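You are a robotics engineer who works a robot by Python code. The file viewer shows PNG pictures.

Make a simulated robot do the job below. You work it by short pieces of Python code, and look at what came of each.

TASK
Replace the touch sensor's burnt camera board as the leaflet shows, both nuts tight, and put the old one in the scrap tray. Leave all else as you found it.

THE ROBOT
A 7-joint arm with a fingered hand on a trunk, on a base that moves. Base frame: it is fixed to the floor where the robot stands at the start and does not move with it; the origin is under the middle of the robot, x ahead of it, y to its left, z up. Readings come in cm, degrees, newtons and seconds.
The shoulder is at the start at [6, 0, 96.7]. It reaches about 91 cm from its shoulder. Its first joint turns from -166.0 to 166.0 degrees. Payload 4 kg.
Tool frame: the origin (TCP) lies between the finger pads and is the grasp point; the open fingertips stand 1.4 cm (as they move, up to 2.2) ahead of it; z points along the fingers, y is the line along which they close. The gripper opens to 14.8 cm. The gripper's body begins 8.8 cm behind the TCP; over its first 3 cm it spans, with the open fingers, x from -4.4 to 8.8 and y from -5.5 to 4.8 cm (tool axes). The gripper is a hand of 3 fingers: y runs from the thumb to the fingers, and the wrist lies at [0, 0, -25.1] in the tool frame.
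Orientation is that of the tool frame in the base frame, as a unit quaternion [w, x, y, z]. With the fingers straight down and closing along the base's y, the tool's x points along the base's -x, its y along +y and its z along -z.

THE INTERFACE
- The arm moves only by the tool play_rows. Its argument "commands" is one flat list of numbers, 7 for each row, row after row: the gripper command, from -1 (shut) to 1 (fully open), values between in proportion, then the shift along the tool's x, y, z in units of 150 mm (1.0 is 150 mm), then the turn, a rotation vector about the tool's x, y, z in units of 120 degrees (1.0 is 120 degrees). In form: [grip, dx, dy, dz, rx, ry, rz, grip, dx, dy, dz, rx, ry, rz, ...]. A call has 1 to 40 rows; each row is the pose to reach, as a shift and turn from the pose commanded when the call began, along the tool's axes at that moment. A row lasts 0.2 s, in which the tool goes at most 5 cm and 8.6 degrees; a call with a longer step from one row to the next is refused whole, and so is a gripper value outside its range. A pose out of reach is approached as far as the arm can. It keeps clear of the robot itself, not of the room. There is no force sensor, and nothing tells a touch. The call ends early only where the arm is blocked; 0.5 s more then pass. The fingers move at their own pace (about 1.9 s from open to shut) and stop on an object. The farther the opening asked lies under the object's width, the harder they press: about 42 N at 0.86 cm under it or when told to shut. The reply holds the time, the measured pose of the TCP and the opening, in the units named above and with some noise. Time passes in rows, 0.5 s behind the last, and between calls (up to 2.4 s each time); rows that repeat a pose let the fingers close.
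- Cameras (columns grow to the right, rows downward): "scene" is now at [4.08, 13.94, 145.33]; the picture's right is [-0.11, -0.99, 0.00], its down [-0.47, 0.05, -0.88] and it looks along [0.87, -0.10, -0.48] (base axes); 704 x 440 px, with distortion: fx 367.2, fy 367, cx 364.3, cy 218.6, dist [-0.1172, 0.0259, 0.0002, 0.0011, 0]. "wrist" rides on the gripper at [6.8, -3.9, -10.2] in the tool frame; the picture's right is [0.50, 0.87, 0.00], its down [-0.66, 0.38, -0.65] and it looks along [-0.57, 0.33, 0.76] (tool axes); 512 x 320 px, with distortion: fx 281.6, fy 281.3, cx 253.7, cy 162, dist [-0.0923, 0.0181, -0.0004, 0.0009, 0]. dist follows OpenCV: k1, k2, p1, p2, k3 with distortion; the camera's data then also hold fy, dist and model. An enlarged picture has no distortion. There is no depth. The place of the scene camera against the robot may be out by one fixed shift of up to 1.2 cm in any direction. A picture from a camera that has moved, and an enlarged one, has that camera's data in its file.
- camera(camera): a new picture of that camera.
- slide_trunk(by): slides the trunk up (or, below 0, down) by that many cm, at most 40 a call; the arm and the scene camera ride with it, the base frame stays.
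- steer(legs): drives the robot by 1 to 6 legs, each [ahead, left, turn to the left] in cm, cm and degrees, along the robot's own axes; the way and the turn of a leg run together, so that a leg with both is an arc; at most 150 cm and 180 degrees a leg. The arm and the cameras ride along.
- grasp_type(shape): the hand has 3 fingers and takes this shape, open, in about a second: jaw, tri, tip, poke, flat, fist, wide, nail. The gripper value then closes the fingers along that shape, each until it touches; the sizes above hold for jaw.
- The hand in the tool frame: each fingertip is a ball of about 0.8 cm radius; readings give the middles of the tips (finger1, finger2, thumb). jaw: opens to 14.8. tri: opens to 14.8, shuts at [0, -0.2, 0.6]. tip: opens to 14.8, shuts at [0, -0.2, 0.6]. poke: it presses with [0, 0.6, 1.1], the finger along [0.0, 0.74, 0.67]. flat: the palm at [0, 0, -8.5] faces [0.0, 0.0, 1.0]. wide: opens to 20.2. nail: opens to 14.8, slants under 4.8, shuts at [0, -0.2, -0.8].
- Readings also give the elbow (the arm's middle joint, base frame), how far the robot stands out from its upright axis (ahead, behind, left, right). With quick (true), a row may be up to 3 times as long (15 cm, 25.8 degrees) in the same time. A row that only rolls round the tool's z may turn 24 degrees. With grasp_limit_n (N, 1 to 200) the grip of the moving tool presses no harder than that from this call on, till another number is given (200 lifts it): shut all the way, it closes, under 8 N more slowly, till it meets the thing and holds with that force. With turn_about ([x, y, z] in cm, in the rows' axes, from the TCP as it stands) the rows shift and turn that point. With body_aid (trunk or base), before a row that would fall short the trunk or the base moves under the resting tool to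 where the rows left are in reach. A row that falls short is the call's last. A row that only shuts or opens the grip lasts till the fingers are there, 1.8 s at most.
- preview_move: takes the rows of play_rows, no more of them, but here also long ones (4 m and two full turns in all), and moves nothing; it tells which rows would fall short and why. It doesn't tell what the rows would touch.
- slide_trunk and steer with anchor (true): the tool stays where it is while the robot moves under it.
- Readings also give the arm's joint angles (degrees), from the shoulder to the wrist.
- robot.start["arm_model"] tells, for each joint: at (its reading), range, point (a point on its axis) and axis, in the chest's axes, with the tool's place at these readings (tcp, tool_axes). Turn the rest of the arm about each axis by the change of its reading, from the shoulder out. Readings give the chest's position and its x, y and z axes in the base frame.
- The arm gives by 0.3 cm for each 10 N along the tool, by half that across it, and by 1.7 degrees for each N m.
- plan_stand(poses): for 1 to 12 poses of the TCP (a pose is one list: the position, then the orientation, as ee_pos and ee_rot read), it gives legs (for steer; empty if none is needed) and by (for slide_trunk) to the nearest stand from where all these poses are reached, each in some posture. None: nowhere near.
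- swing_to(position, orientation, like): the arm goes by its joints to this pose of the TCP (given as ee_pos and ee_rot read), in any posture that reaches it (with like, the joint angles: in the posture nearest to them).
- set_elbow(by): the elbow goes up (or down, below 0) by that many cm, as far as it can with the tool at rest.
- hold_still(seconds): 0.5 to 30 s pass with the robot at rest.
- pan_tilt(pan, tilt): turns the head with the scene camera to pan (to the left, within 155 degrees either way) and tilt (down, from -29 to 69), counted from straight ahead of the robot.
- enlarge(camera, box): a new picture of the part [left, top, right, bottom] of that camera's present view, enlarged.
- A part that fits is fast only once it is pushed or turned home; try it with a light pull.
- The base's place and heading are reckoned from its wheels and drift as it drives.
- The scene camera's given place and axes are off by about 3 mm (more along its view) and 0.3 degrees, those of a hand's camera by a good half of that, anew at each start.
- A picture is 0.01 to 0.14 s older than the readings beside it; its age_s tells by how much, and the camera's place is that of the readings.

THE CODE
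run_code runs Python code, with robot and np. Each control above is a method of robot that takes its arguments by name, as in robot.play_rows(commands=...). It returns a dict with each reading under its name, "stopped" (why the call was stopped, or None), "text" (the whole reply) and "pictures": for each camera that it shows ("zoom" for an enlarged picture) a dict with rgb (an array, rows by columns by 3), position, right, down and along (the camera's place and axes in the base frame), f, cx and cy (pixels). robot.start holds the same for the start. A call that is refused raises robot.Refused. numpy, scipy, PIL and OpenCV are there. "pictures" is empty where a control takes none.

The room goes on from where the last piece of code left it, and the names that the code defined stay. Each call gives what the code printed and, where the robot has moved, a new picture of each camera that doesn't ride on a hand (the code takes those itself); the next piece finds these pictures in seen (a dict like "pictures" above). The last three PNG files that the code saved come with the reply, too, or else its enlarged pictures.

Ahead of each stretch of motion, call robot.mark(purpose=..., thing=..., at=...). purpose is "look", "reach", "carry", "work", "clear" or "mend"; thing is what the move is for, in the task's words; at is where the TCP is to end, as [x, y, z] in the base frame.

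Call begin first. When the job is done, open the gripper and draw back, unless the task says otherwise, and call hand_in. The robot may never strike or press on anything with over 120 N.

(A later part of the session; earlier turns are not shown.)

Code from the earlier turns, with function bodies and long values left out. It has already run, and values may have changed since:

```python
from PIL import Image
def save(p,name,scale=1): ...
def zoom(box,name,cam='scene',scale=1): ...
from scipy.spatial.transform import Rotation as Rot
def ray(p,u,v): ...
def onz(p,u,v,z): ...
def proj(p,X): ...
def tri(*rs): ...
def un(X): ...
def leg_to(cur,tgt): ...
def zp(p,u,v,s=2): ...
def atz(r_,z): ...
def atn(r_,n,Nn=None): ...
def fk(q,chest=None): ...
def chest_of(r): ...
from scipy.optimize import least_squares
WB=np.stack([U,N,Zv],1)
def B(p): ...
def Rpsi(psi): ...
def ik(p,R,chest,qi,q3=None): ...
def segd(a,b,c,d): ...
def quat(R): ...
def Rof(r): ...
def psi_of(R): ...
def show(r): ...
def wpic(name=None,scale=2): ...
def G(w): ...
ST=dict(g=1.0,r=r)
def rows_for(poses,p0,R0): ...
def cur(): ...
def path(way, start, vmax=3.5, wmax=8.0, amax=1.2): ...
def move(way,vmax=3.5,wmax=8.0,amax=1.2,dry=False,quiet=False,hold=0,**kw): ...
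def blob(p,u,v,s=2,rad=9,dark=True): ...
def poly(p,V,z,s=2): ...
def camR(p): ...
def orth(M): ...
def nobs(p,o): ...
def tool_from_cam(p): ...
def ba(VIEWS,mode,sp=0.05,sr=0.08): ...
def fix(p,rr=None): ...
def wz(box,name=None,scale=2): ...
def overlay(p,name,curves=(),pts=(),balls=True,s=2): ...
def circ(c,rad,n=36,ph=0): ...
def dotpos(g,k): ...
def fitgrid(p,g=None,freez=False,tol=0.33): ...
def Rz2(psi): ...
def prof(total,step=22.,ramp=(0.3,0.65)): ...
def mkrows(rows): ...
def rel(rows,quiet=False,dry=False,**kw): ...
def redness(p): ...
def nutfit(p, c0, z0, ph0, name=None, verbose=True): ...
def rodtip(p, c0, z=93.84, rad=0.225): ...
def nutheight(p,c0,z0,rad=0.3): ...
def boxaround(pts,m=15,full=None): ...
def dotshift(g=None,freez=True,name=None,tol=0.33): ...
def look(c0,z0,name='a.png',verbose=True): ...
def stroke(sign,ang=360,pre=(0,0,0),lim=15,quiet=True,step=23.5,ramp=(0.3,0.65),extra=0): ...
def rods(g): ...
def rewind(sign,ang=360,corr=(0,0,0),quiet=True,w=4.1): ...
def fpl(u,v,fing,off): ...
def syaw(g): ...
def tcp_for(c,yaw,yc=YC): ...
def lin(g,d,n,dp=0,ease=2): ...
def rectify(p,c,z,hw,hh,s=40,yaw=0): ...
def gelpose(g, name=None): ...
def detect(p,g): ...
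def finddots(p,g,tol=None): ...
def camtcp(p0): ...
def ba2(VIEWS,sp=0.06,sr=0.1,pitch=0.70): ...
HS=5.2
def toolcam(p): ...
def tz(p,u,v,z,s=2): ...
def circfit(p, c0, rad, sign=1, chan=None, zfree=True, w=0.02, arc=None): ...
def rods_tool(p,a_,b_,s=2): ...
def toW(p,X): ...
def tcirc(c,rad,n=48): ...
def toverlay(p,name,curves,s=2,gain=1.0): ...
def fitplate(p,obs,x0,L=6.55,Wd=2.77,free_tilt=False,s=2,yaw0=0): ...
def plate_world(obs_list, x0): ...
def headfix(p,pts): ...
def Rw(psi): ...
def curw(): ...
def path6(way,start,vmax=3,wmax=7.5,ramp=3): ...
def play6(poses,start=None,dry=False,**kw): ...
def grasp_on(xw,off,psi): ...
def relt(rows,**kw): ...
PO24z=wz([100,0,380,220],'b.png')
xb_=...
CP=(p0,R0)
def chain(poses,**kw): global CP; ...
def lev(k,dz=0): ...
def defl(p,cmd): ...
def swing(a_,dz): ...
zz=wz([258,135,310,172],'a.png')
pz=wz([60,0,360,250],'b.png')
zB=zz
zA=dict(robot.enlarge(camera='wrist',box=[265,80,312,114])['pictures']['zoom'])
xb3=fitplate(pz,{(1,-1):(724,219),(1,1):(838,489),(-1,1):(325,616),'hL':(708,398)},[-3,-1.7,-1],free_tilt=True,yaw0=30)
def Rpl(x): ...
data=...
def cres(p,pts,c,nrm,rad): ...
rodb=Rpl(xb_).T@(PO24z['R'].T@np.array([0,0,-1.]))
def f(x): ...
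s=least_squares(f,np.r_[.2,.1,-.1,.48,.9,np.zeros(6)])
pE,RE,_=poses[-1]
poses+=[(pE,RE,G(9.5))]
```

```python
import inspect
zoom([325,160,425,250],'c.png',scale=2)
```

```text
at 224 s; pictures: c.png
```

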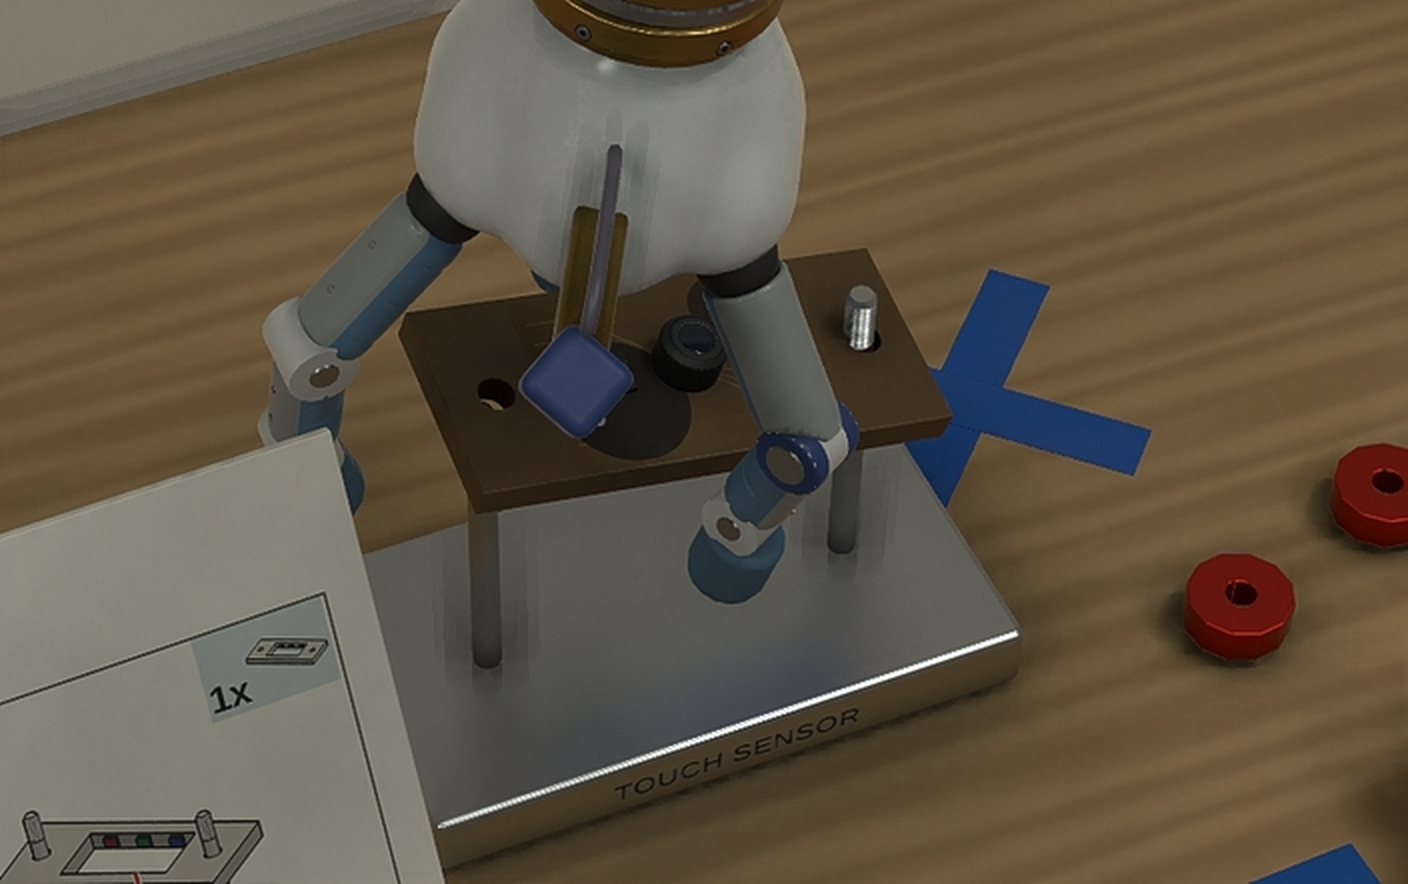

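```python
p=wz([0,0,512,320],'w.png',scale=2)
print(p['rgb'].shape, un(p['t']), p['tips'])
print(CP[0], np.degrees(Rot.from_matrix(CP[1]@Rw(210.4).T).as_rotvec()))
print(ST['r']['text'])
```

```text
(320, 512, 3) [68.31 57.55 93.25] [[ 4.79  2.8   0.58]
 [-4.97  2.79  0.45]
 [ 0.03 -5.57  0.63]]
[68.29 57.59 93.18] [ 5.35  7.3  -0.37]
time_s: 223.8
ee_pos: [82.29, -34.74, 93.25]
ee_rot: [-0.011, 0.282, 0.956, 0.079]
grip_width: 9.42
shape: jaw
fingertips: [[4.79, 2.8, 0.58], [-4.97, 2.79, 0.45], [0.03, -5.57, 0.63]]
joint angles: [42.9, 48.1, 39.6, 89.5, -26.4, 49.3, -27.3]
elbow: [57.3, -53.31, 134.07]
joints allow a turn about the tool's z of: [250.0, -170.0]
trunk travel left (down, up): [-57.0, 2.0]
robot x, y, heading: [25.79, -51.35, 27.6]
stands out: [65.1, 33.4, 31.9, 31.8]
chest position: [25.4, -51.26, 113.46]
chest axes: [[0.8878, 0.4602, -0.0001], [-0.4602, 0.8878, 0.0], [0.0001, 0.0, 1.0]]
head pan, tilt: [-23.9, 50.1]
at 224 s; pictures: w.png
```

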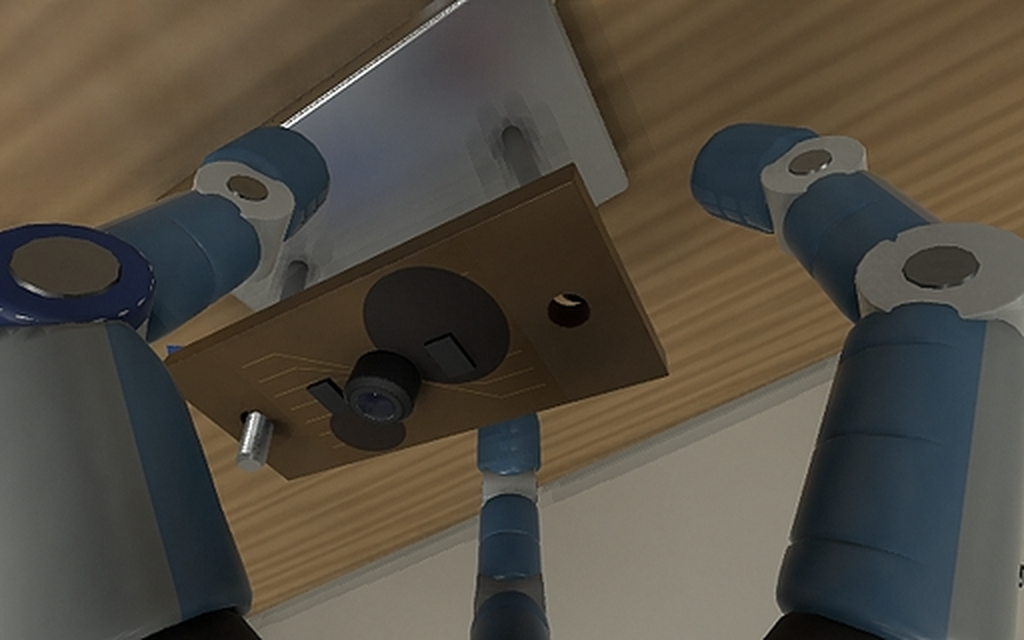

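```python
print('rod base L',un(atz(zp(p,516,139),84.39)),' R',un(atz(zp(p,296,272),84.39)),'hole',un(atz(zp(p,568,310),94.7)))
robot.mark(purpose='mend',thing='burnt camera board',at=B([66.55,57.35,96.9]).tolist())
g0=ST['g']
way=[(np.array([68.0,57.5,97.3]),Rw(214),g0),(np.array([66.9,57.4,98.0]),Rw(232),G(4.5)),(np.array([66.55,57.35,97.6]),Rw(240),-1)]
ps=path6(way,(CP[0],CP[1],g0),vmax=1.6,wmax=7.0,ramp=2)
ps+= [(np.array([66.55,57.35,97.6]),Rw(240),-1),(np.array([66.55,57.35,97.1]),Rw(240),-1)]
print(len(ps))
r=chain(ps,grasp_limit_n=200)
p=wz([128,20,384,300],'w.png',scale=2)
c=zoom([325,160,425,250],'c.png',scale=2)
```

```text
rod base L [66.71 58.2  84.39]  R [77.44 57.95 84.39] hole [67.13 57.72 94.7 ]
10
t 226.3 tcp [66.51 57.22 97.19] psi 240.36 tilt [-0.2   0.11] w 2.65 q [38.1, 45.9, 42.5, 85.7, -33.3, 61.4, -48.0] tips [[2.0, 1.13, 0.62], [-1.9, 1.1, 0.61], [-0.05, -1.97, 0.66]] chestz 113.46
at 227 s; pictures: scene, w.png, c.png
```

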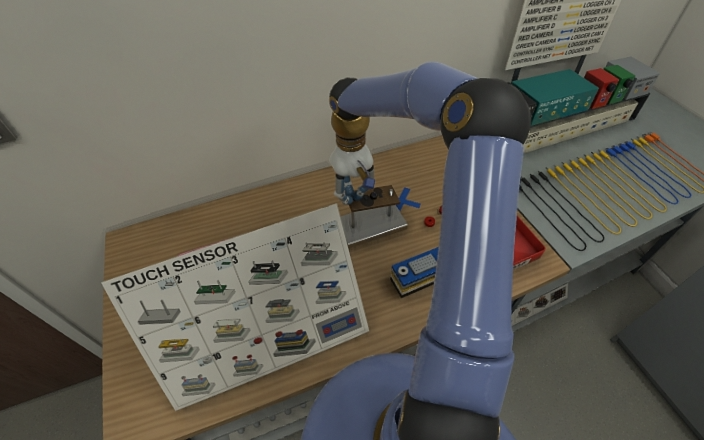

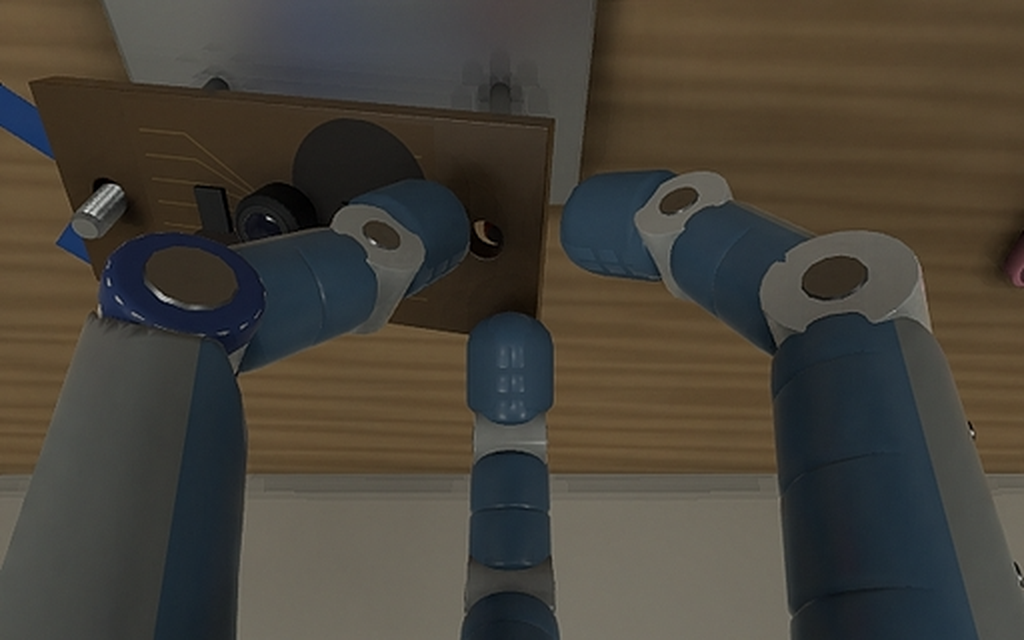

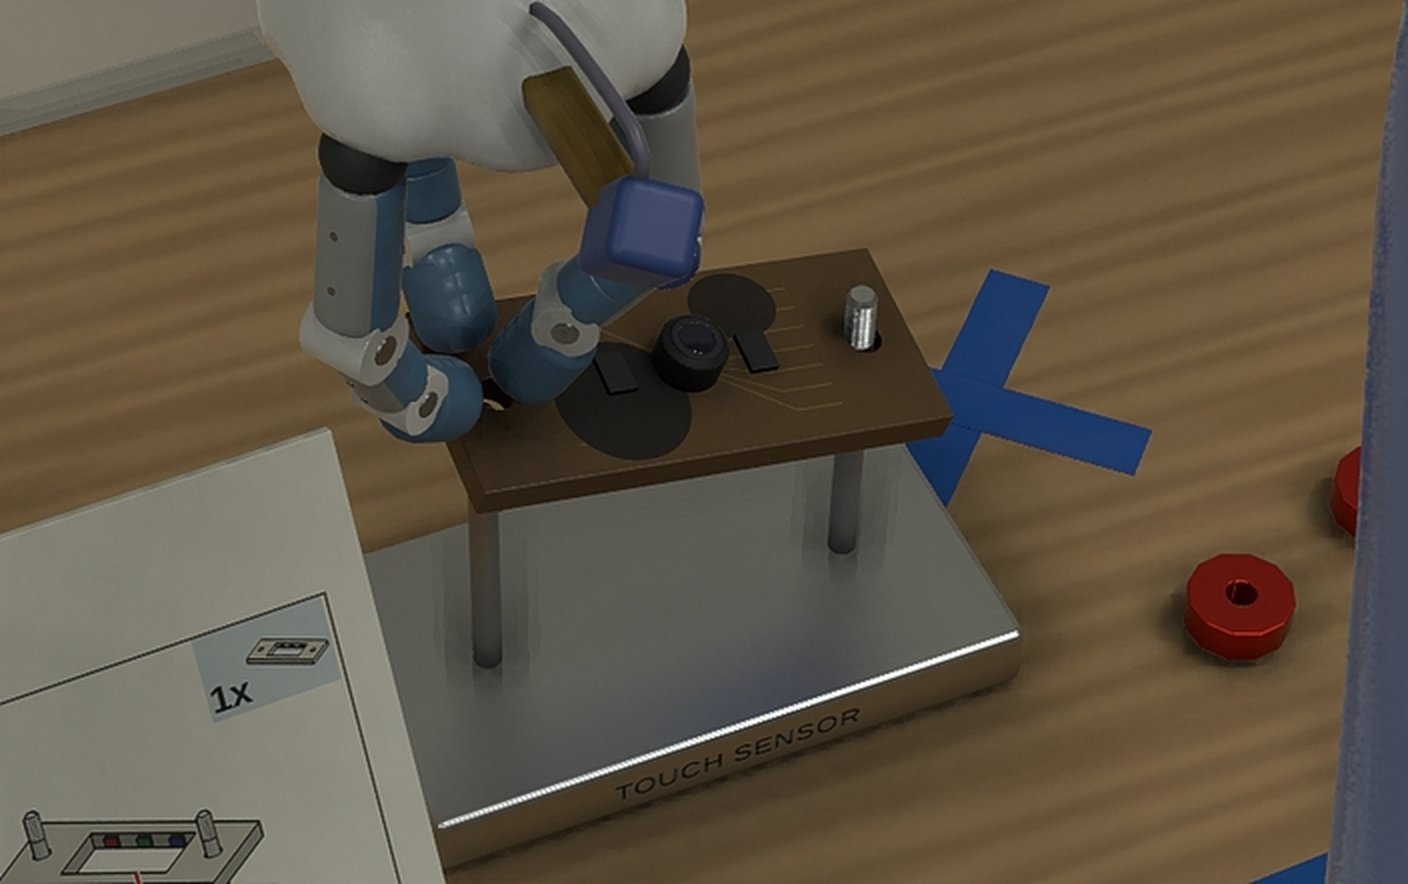

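```python
p_old=None
p=wz([176,70,336,170],'w.png',scale=2)
p2=wz([0,0,512,320],'w2.png',scale=2)
print(ST['r']['ee_pos'])
```

```text
[81.18, -33.28, 97.19]
at 227 s; pictures: w.png, w2.png
```

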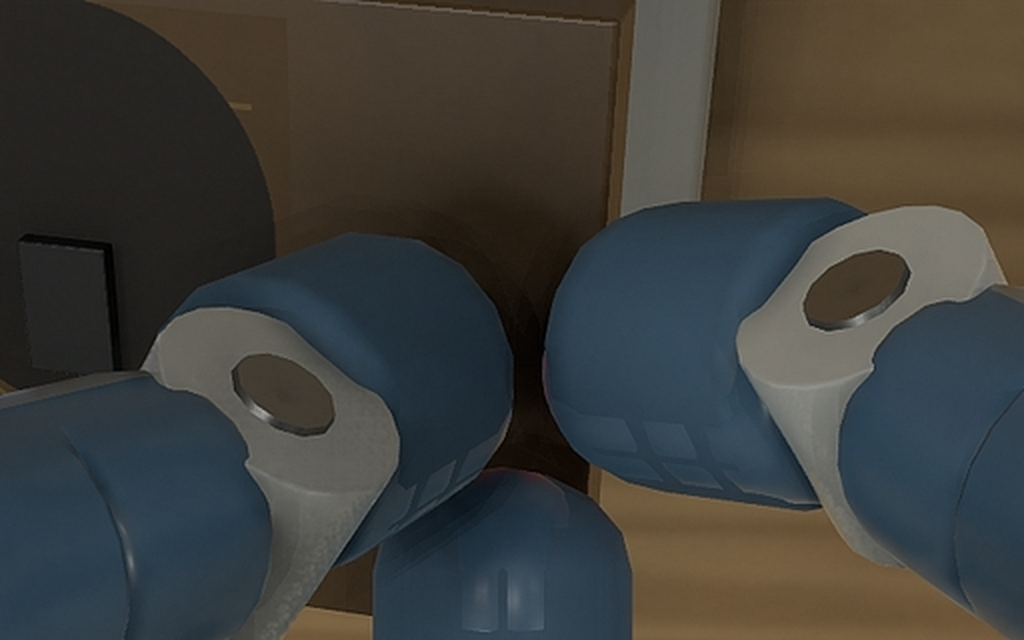

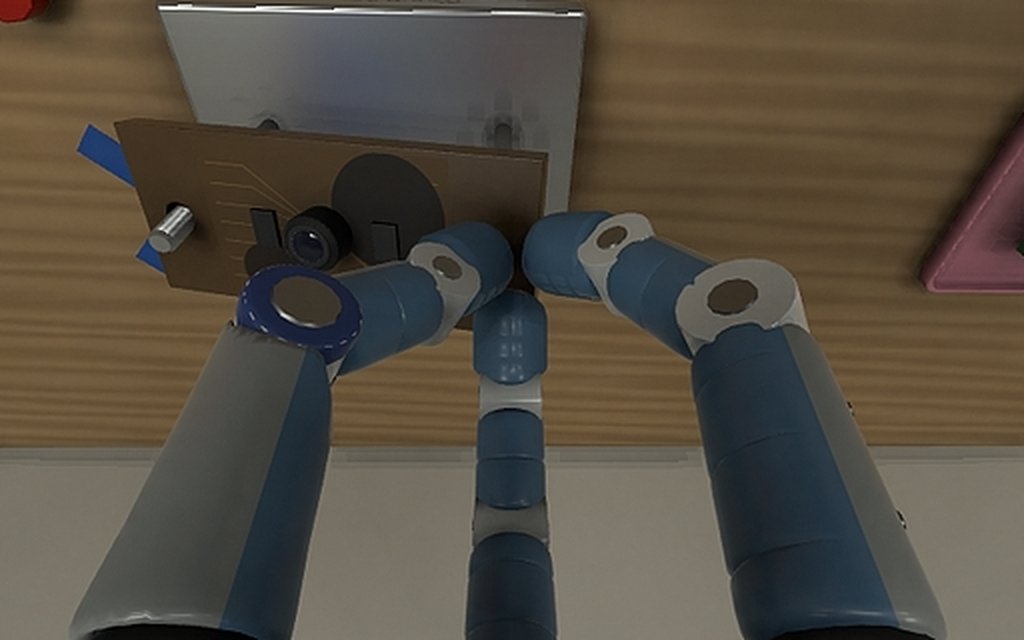

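```python
def platew(p,x):
    R=Rot.from_euler('xyz',[x[4],x[5],x[3]],degrees=True).as_matrix()
    c=toW(p,x[:3]); Rw_=WB.T@p['R']@R@Rw(180).T
    e=Rot.from_matrix(Rw_).as_euler('xyz',degrees=True)
    print('centre',c,'roll,pitch,yaw',e,'hL',toW(p,x[:3]+R@[HS,0,0]),'hR',toW(p,x[:3]+R@[-HS,0,0])); return np.r_[c,e]
x=fitplate(p2,{(1,-1):(546,153),(-1,-1):(115,123),(-1,1):(168,286),'hR':(181,214)},[-2.8,-4.6,3.7],free_tilt=True,yaw0=60)
xw=platew(p2,x)
print('rod bases',un(atz(zp(p2,504,133),84.39)),un(atz(zp(p2,268,129),84.39)),'R tip',un(atz(zp(p2,160,240),94.0)))
print('lens top',un(atz(zp(p2,310,240),94.6)))
```

```text
plate [ -3.33  -4.54   4.17  61.22 -10.7    7.19] res [-0.17  0.04 -0.23 -0.43 -0.02  0.23  0.47  0.21]
centre [72.09 57.86 93.  ] roll,pitch,yaw [10.75  7.4  -0.96] hL [66.93 57.95 93.67] hR [77.24 57.78 92.33]
rod bases [66.65 58.05 84.39] [77.22 57.91 84.39] R tip [77.08 57.74 94.  ]
lens top [72.28 57.35 94.6 ]
at 227 s; pictures: none, as the robot has not moved
```

```python
robot.mark(purpose='mend',thing='burnt camera board',at=B([66.85,57.8,95.1]).tolist())
ps=[(np.array([66.72,57.6,96.9]),Rw(240),-1)]+[(np.array([66.85,57.8,z]),Rw(240),-1) for z in (96.55,96.2,95.9,95.6,95.3,95.05)]
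r=chain(ps)
p=wz([0,0,512,320],'w.png',scale=2)
c=zoom([325,160,425,250],'c.png',scale=2)
print(defl(p,CP))
```

```text
t 229.0 tcp [66.91 57.78 96.12] psi 240.36 tilt [-0.49  0.78] w 0.0 q [38.5, 48.0, 43.2, 84.8, -35.0, 60.7, -47.6] tips [[0.52, 0.42, 0.47], [-0.39, 0.33, 0.41], [0.0, -0.47, 0.79]] chestz 113.42  
(array([ 0.06, -0.02,  1.07]), array([0.72, 0.51, 0.31]))
at 229 s; pictures: scene, w.png, c.png
```

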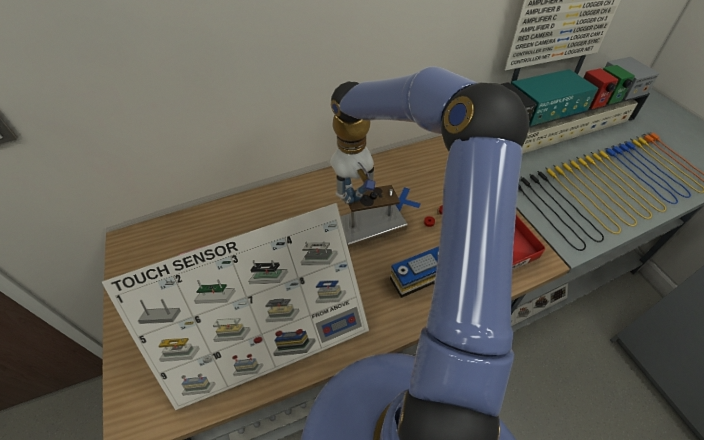

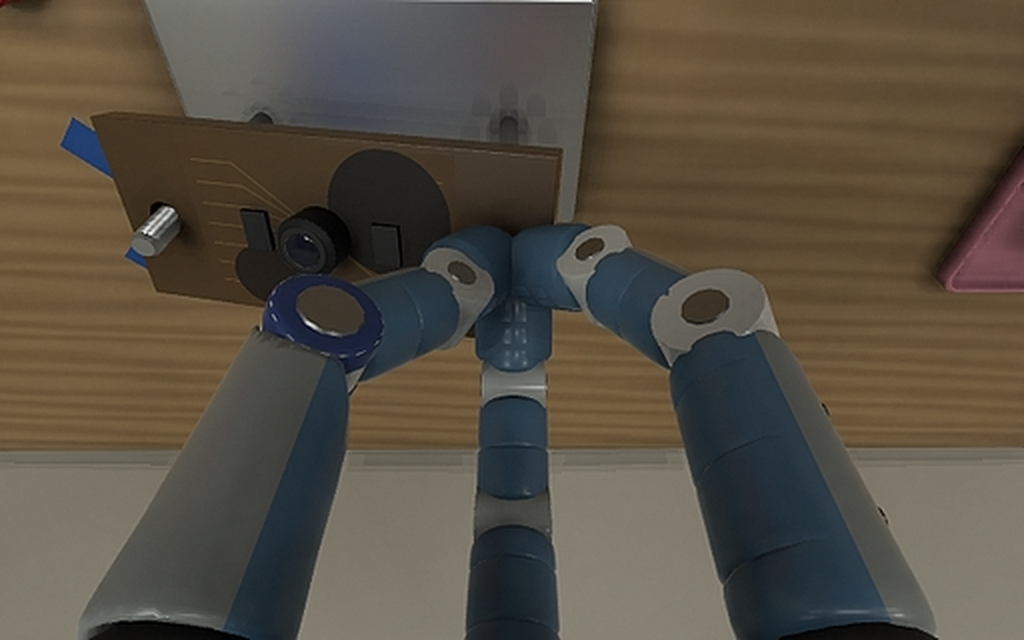

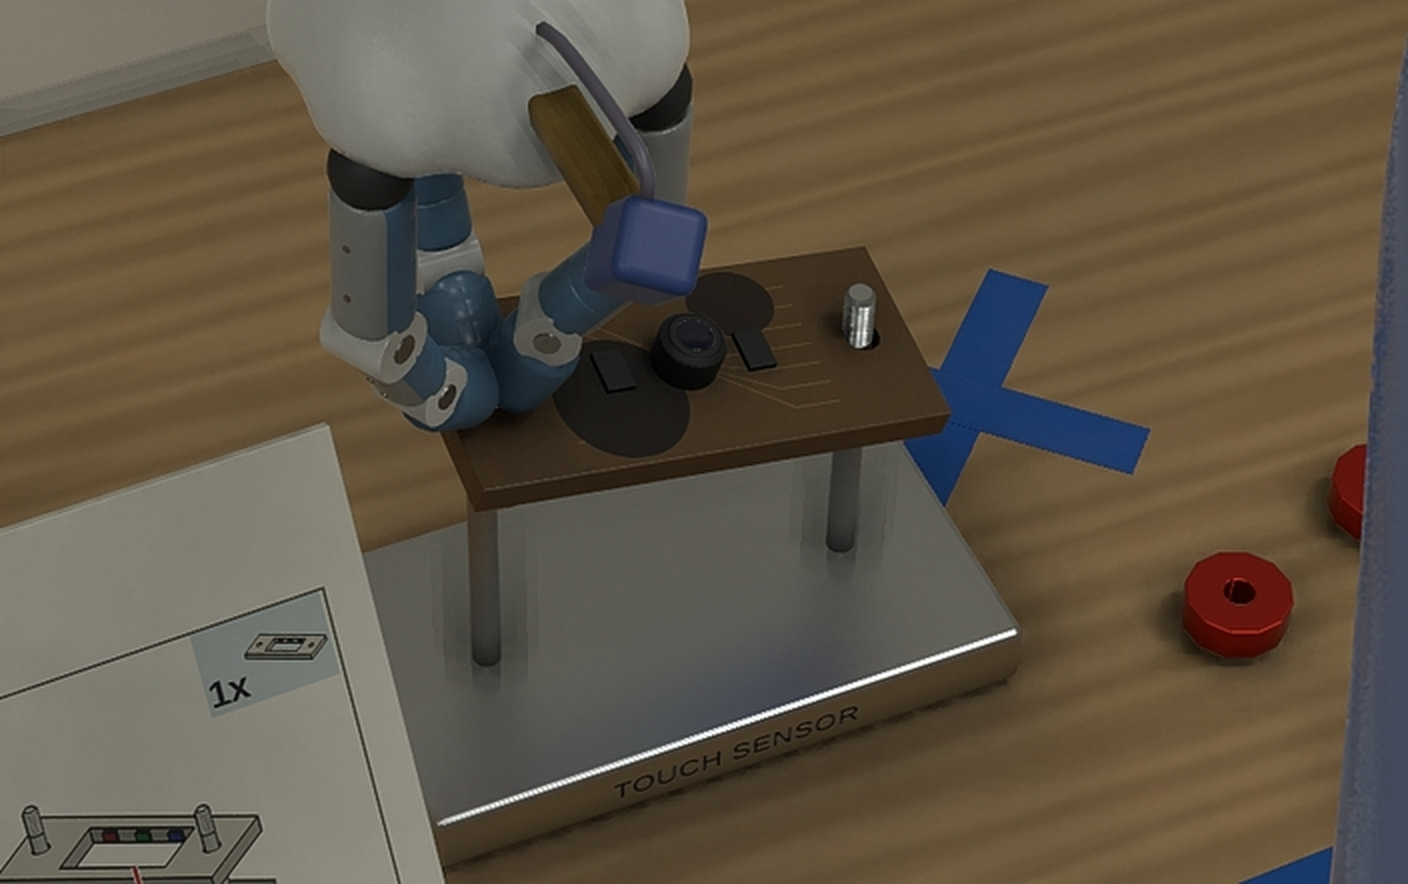

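```python
c0=c
robot.mark(purpose='mend',thing='burnt camera board',at=B([67.0,59.55,95.5]).tolist())
W=[(66.85,57.8,95.7),(66.85,57.8,96.4),(66.9,58.3,96.95),(66.97,59.1,97.05),(67.0,59.55,96.8),(67.0,59.55,96.45),(67.0,59.55,96.15),(67.0,59.55,95.85),(67.0,59.55,95.6)]
r=chain([(np.array(w),Rw(240),-1) for w in W])
p=wz([0,0,512,320],'w.png',scale=2)
c=zoom([325,160,425,250],'c.png',scale=2)
print(defl(p,CP))
```

```text
t 231.3 tcp [66.97 59.59 96.47] psi 240.36 tilt [-0.4   0.47] w 0.0 q [36.2, 50.2, 42.3, 79.2, -34.8, 63.6, -48.8] tips [[0.58, 0.37, 0.54], [-0.39, 0.33, 0.41], [0.04, -0.49, 0.68]] chestz 113.41  
(array([-0.03,  0.04,  0.87]), array([0.45, 0.38, 0.25]))
at 231 s; pictures: scene, w.png, c.png
```

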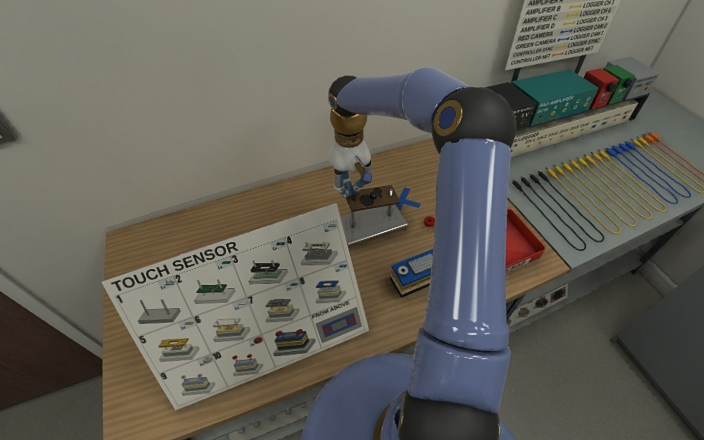

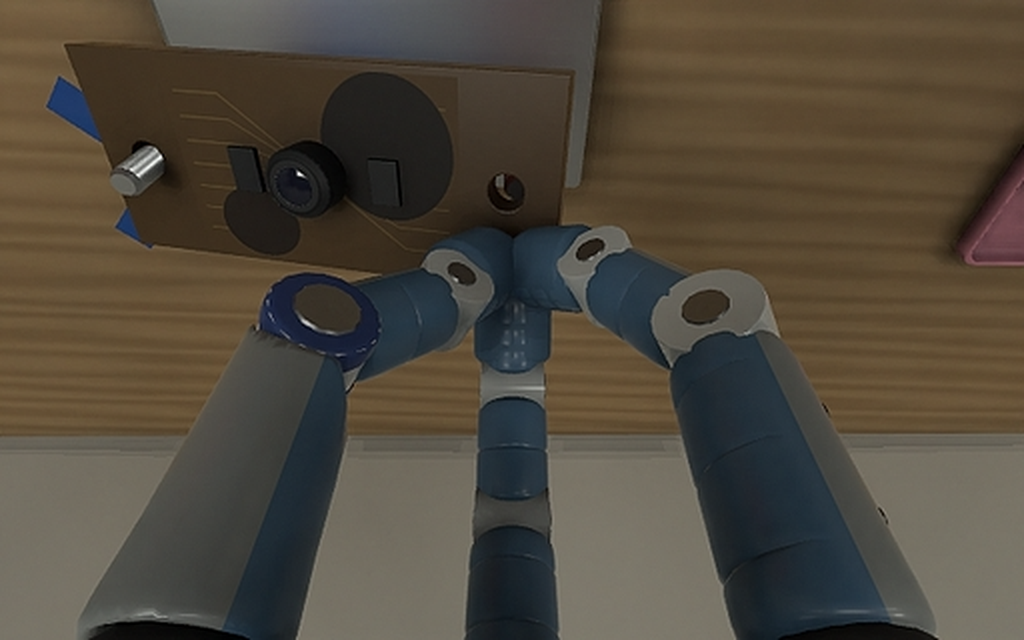

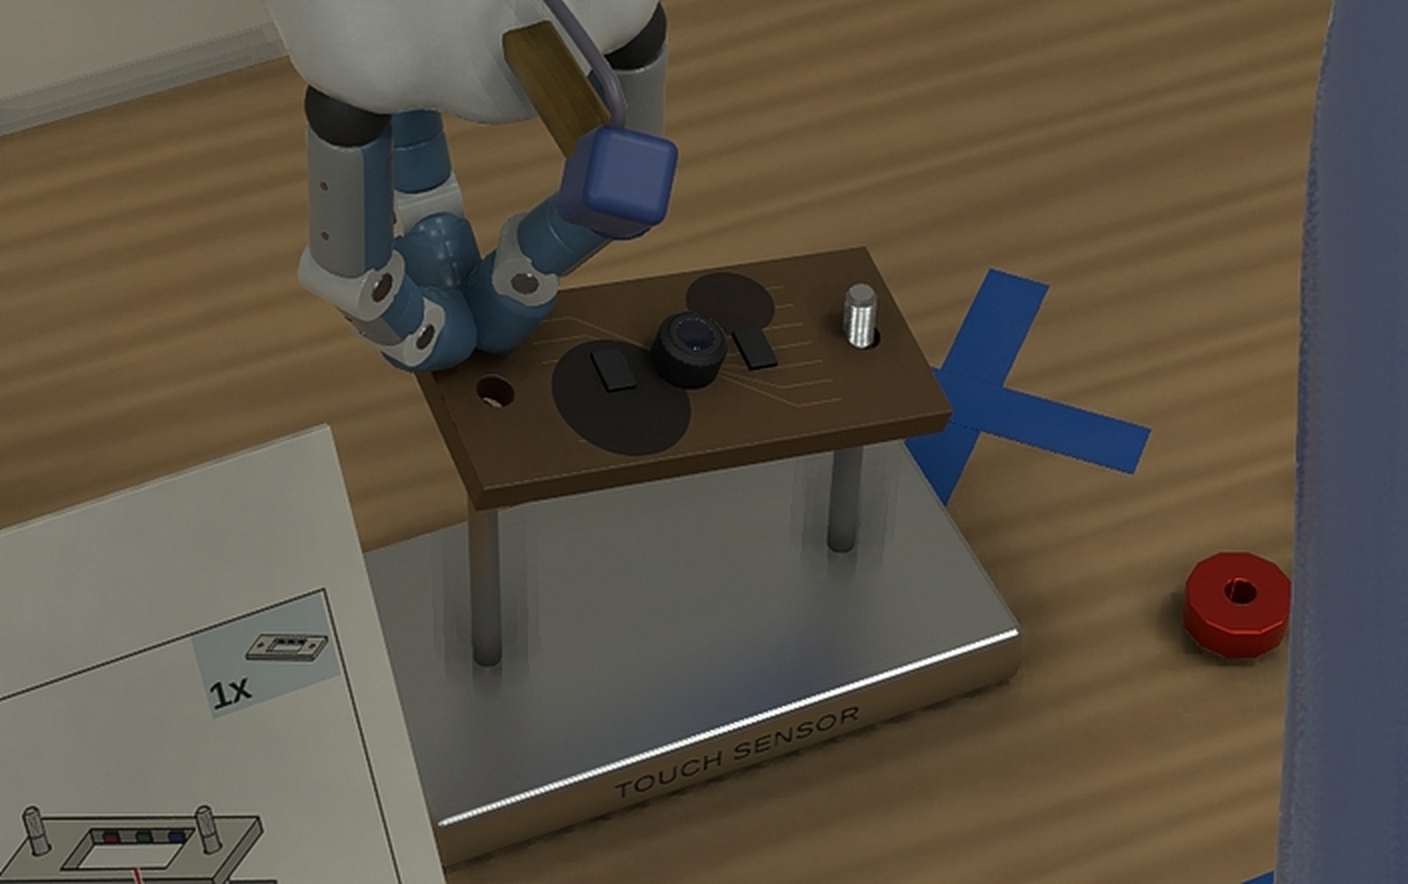

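```python
def bright(p,name,gain=2.5,s=2):
    Image.fromarray(np.clip(255*(np.clip(p['rgb']/255.*gain,0,1))**0.8,0,255).astype(np.uint8)).resize((p['rgb'].shape[1]*s,p['rgb'].shape[0]*s),Image.LANCZOS).save(name)
pl=wz([215,70,295,120]); bright(pl,'a.png')
pr=wz([20,50,100,110]); bright(pr,'b.png',2)
x=fitplate(p,{(1,-1):(573,72),(-1,-1):(65,44),(-1,1):(141,242),'hR':(147,158),'hL':(506,192)},[-2.8,-4.6,3.7],free_tilt=True,yaw0=60)
xw=platew(p,x)
```

```text
plate [-0.92 -5.41  2.65 59.71 -8.94 12.45] res [-0.61  0.01 -0.11 -0.37  0.08  0.61  0.2  -0.35  0.56  0.17]
centre [72.11 57.73 93.77] roll,pitch,yaw [ 9.4  12.83  0.64] hL [67.04 57.67 94.93] hR [77.18 57.78 92.62]
at 231 s; pictures: a.png, b.png
```

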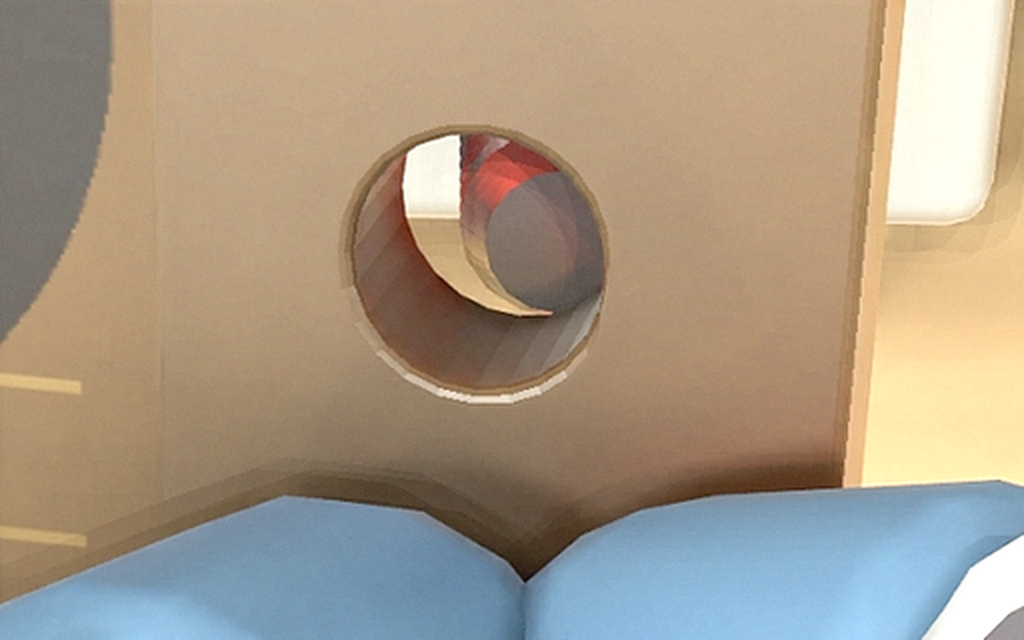

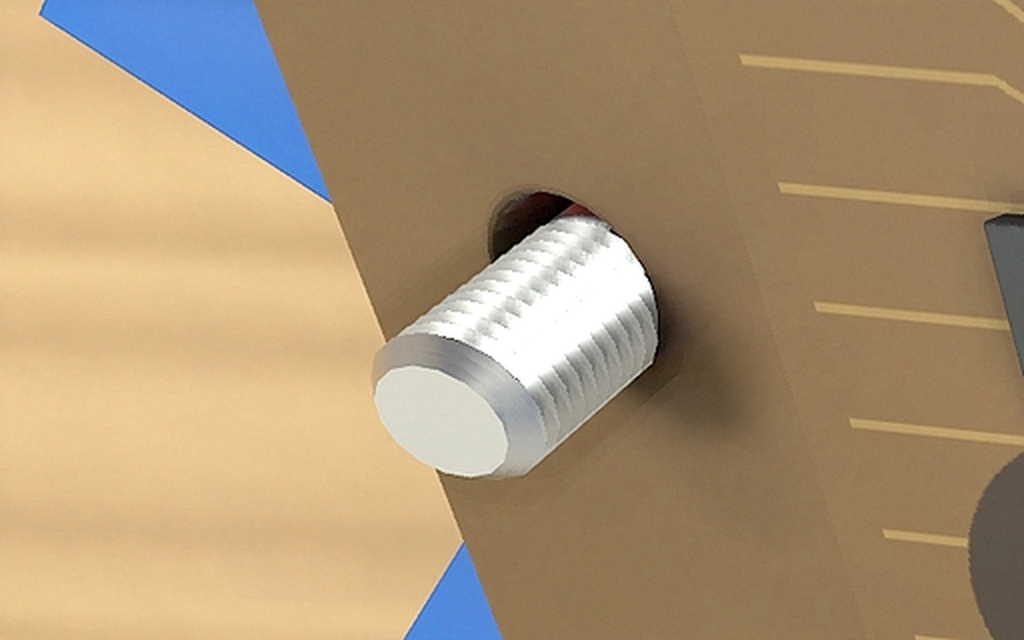

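```python
def rpx(p,u,v,s=2): return ray(toolcam(p),(u+.5)/s-.5,(v+.5)/s-.5)
def ppx(p,X,s=2): return (proj(toolcam(p),X)+.5)*s-.5
Rtw=WB.T@p['R']   # tool->work
def Wt(Xw): return (np.atleast_2d(Xw)-un(p['t']))@Rtw
def circ(c,r,R=np.eye(3),n=120):
    th=np.linspace(0,2*np.pi,n); return c+np.c_[r*np.cos(th),r*np.sin(th),0*th]@R.T
def dcurve(pic,C,pts):
    P=ppx(pic,Wt(C)); A=P[:-1];D=P[1:]-A; out=[]
    for q in np.array(pts,float):
        t=np.clip(((q-A)*D).sum(1)/(D*D).sum(1),0,1); e=q-(A+t[:,None]*D); i=np.argmin((e*e).sum(1)); out.append(np.linalg.norm(e[i])*np.sign(np.cross(D[i],e[i])))
    return np.array(out)
def res(x):
    c=x[:3];R=Rot.from_euler('xyz',x[3:6],degrees=True).as_matrix(); L,Wd,rh,th=x[6:10]; m=x[10:13]; yw=np.radians(x[13]); rt=x[14]
    e=np.array([np.cos(yw),np.sin(yw),0]); tl,tr=m-HS*e,m+HS*e
    o=[]
    for loc,px in (((-L,-Wd,0),(573,72)),((L,-Wd,0),(65,44)),((L,Wd,0),(141,242))): o+=list((ppx(p,Wt(c+R@loc))[0]-px)*2)
    hl,hr=c+R@[-HS,0,0],c+R@[HS,0,0]
    o+=list(dcurve(pl,circ(hl,rh+.03,R),[(338,245),(470,124),(610,265),(490,404),(372,350),(575,372),(385,155),(570,168)]))
    o+=list(dcurve(pl,circ(hl-R@[0,0,th],rh,R),[(403,180),(405,215),(425,262),(470,298),(520,313),(548,315),(405,158)]))
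    o+=list(dcurve(pl,circ(tl,rt),[(486,238),(500,198),(550,172),(500,280),(530,305)]))
    o+=list(dcurve(pr,circ(tr,rt),[(374,400),(410,365),(470,379),(508,435),(478,476),(410,458)]))
    o+=list(dcurve(pr,circ(hr,rh+.03,R),[(488,245),(497,205),(535,187),(575,197),(640,256),(660,315)]))
    return np.array(o+[(th-.87)*100])
s=least_squares(res,[72.1,57.7,93.8,9.4,12.8,.6,6.55,2.77,.49,.87,72,57.8,94.1,0,.3]); x=s.x
print(x.round(3)); print(s.fun.round(1))
R=Rot.from_euler('xyz',x[3:6],degrees=True).as_matrix(); yw=np.radians(x[13]); e=np.array([np.cos(yw),np.sin(yw),0])
print('L tip - hole bottom centre',x[10:13]-HS*e-(x[:3]+R@[-HS,0,-.9]))
print('R tip - hole top centre',x[10:13]+HS*e-(x[:3]+R@[HS,0,0]),' - bottom',x[10:13]+HS*e-(x[:3]+R@[HS,0,-.9]))
```

```text
[72.13 57.78 93.75  8.82 13.16  0.78  6.61  2.79  0.48  0.88 71.91 57.98 94.07 -0.74  0.3 ]
[-0.5  2.5 -2.9  1.3  2.1  4.  -0.8  1.  -2.4  1.1  0.9  3.8 -2.4  1.9  0.   1.6  2.9 -1.4 -3.2 -1.2  0.7  0.7  1.7 -2.8 -1.3 -1.1 -0.3 -1.3  4.5 -0.7 -0.5
  3.6 -0.1 -0.8 -1.5 -0.6  0.9 -1.5  0.9]
L tip - hole bottom centre [-0.15  0.2  -0.  ]
R tip - hole top centre [-0.08  0.07  1.5 ]  - bottom [ 0.12 -0.07  2.36]
at 231 s; pictures: none, as the robot has not moved
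```

```python
robot.mark(purpose='mend',thing='burnt camera board',at=B([67.0,59.55,95.0]).tolist())
for z in (95.1,94.65,94.25):
    r=chain([(np.array([67.0,59.55,(z+CP[0][2])/2]),Rw(240),-1),(np.array([67.0,59.55,z]),Rw(240),-1)])
    za=r['ee_pos'][2]; print(z,za,'N',(za-z)/.03)
    if za<96.15 or r['stopped']: break
p=wz([0,0,512,320],'w.png',scale=2)
c=zoom([325,160,425,250],'c.png',scale=2)
print(defl(p,CP))
```

```text
t 232.2 tcp [66.98 59.51 96.45] psi 240.13 tilt [-0.39  0.73] w 0.0 q [36.1, 50.3, 42.3, 79.2, -34.8, 63.3, -48.7] tips [[0.5, 0.28, 0.37], [-0.47, 0.3, 0.41], [0.04, -0.49, 0.68]] chestz 113.42  
95.1 96.45 N 45.000000000000284
t 233.1 tcp [67.07 59.45 96.37] psi 240.13 tilt [-0.53  0.94] w 0.0 q [36.2, 50.4, 42.2, 79.3, -34.9, 62.9, -48.8] tips [[0.5, 0.28, 0.37], [-0.47, 0.3, 0.41], [0.04, -0.49, 0.68]] chestz 113.49  
94.65 96.37 N 57.3333333333333
t 234.0 tcp [67.08 59.45 96.32] psi 240.02 tilt [-0.22  1.03] w 0.0 q [36.1, 50.4, 42.1, 79.4, -35.0, 62.7, -48.6] tips [[0.48, 0.29, 0.29], [-0.49, 0.31, 0.28], [0.04, -0.49, 0.68]] chestz 113.48  
94.25 96.32 N 68.99999999999977
(array([ 0.08, -0.1 ,  2.07]), array([0.97, 0.31, 0.08]))
at 234 s; pictures: scene, w.png, c.png
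```

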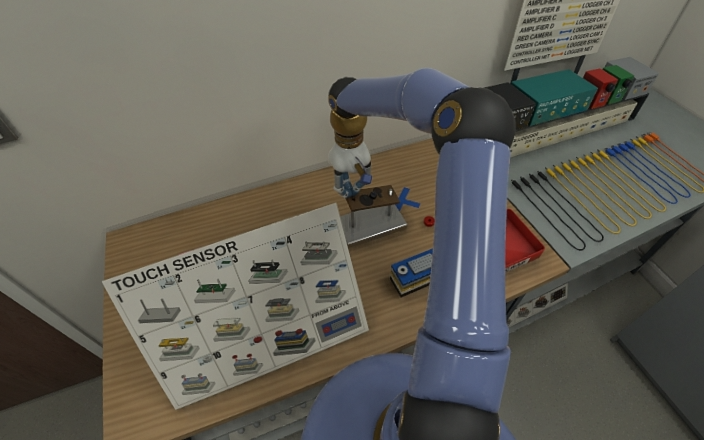

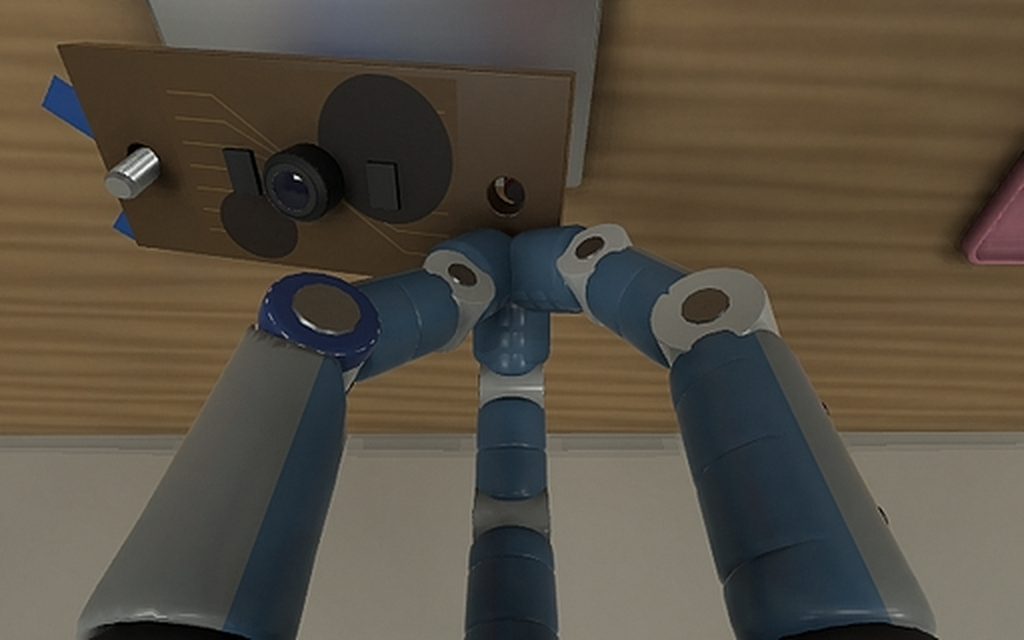

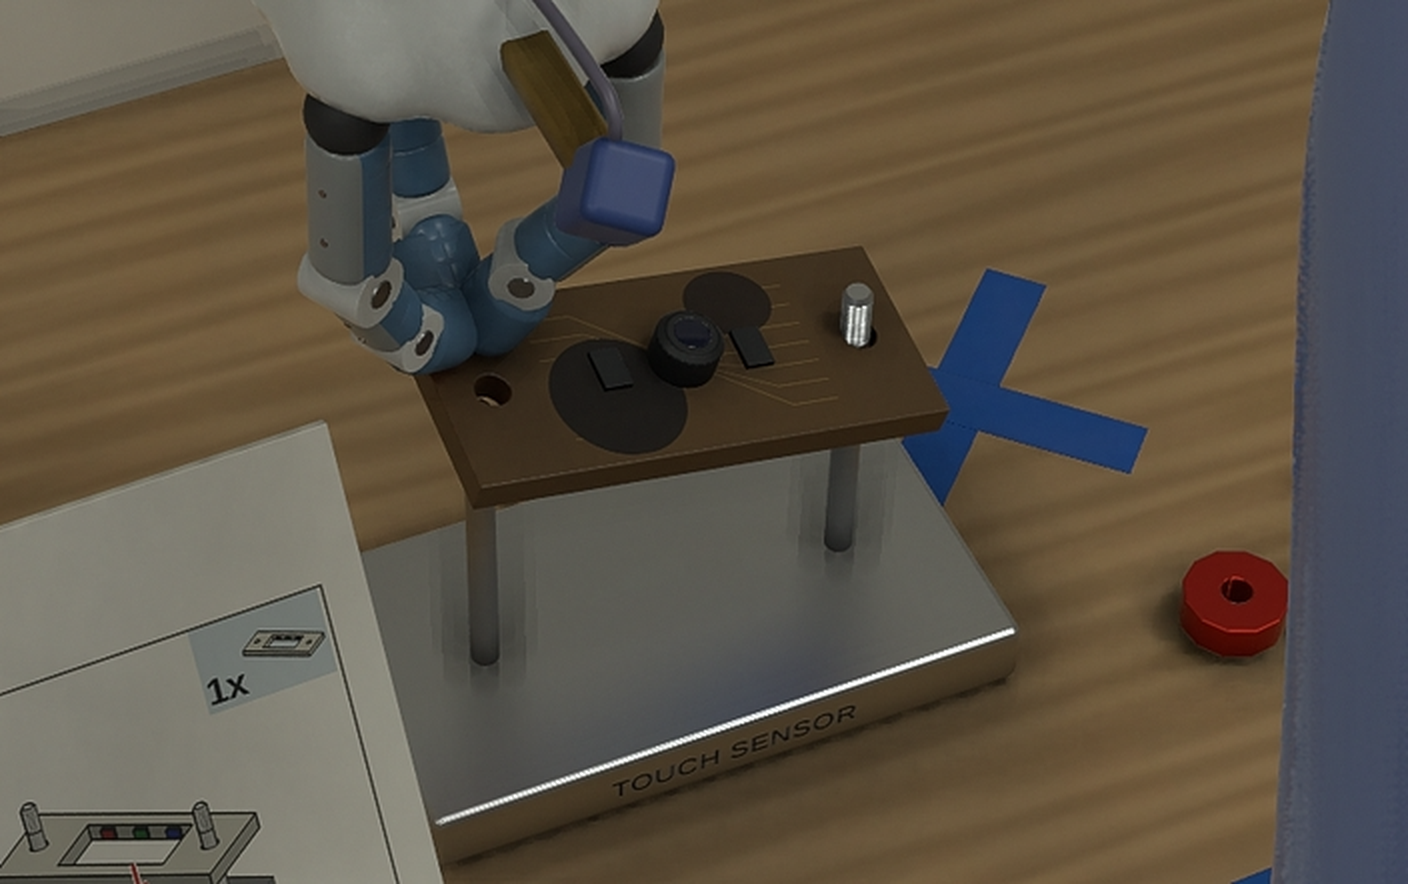

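```python
robot.mark(purpose='mend',thing='burnt camera board',at=B([78.45,59.65,94.5]).tolist())
way=[(np.array(w),Rw(240),-1) for w in [(67.0,59.55,97.0),(68.5,59.7,97.6),(74.5,60.0,97.0),(78.0,59.9,96.0),(78.45,59.7,95.2),(78.45,59.7,94.6)]]
ps=path6(way,(CP[0],CP[1],-1),vmax=2.2,ramp=3); print(len(ps))
r=chain(ps)
p=wz([0,0,512,320],'w.png',scale=2)
c=zoom([325,160,425,250],'c.png',scale=2)
print(defl(p,CP))
```

```text
10
t 236.4 tcp [78.51 59.63 94.65] psi 240.37 tilt [-0.26  0.01] w 0.0 q [43.4, 56.9, 41.0, 68.6, -36.3, 67.1, -61.8] tips [[0.54, 0.35, 0.4], [-0.48, 0.41, 0.4], [0.0, -0.4, 0.61]] chestz 113.43  
(array([ 0.06, -0.07,  0.05]), array([0.  , 0.25, 0.3 ]))
at 236 s; pictures: scene, w.png, c.png
```

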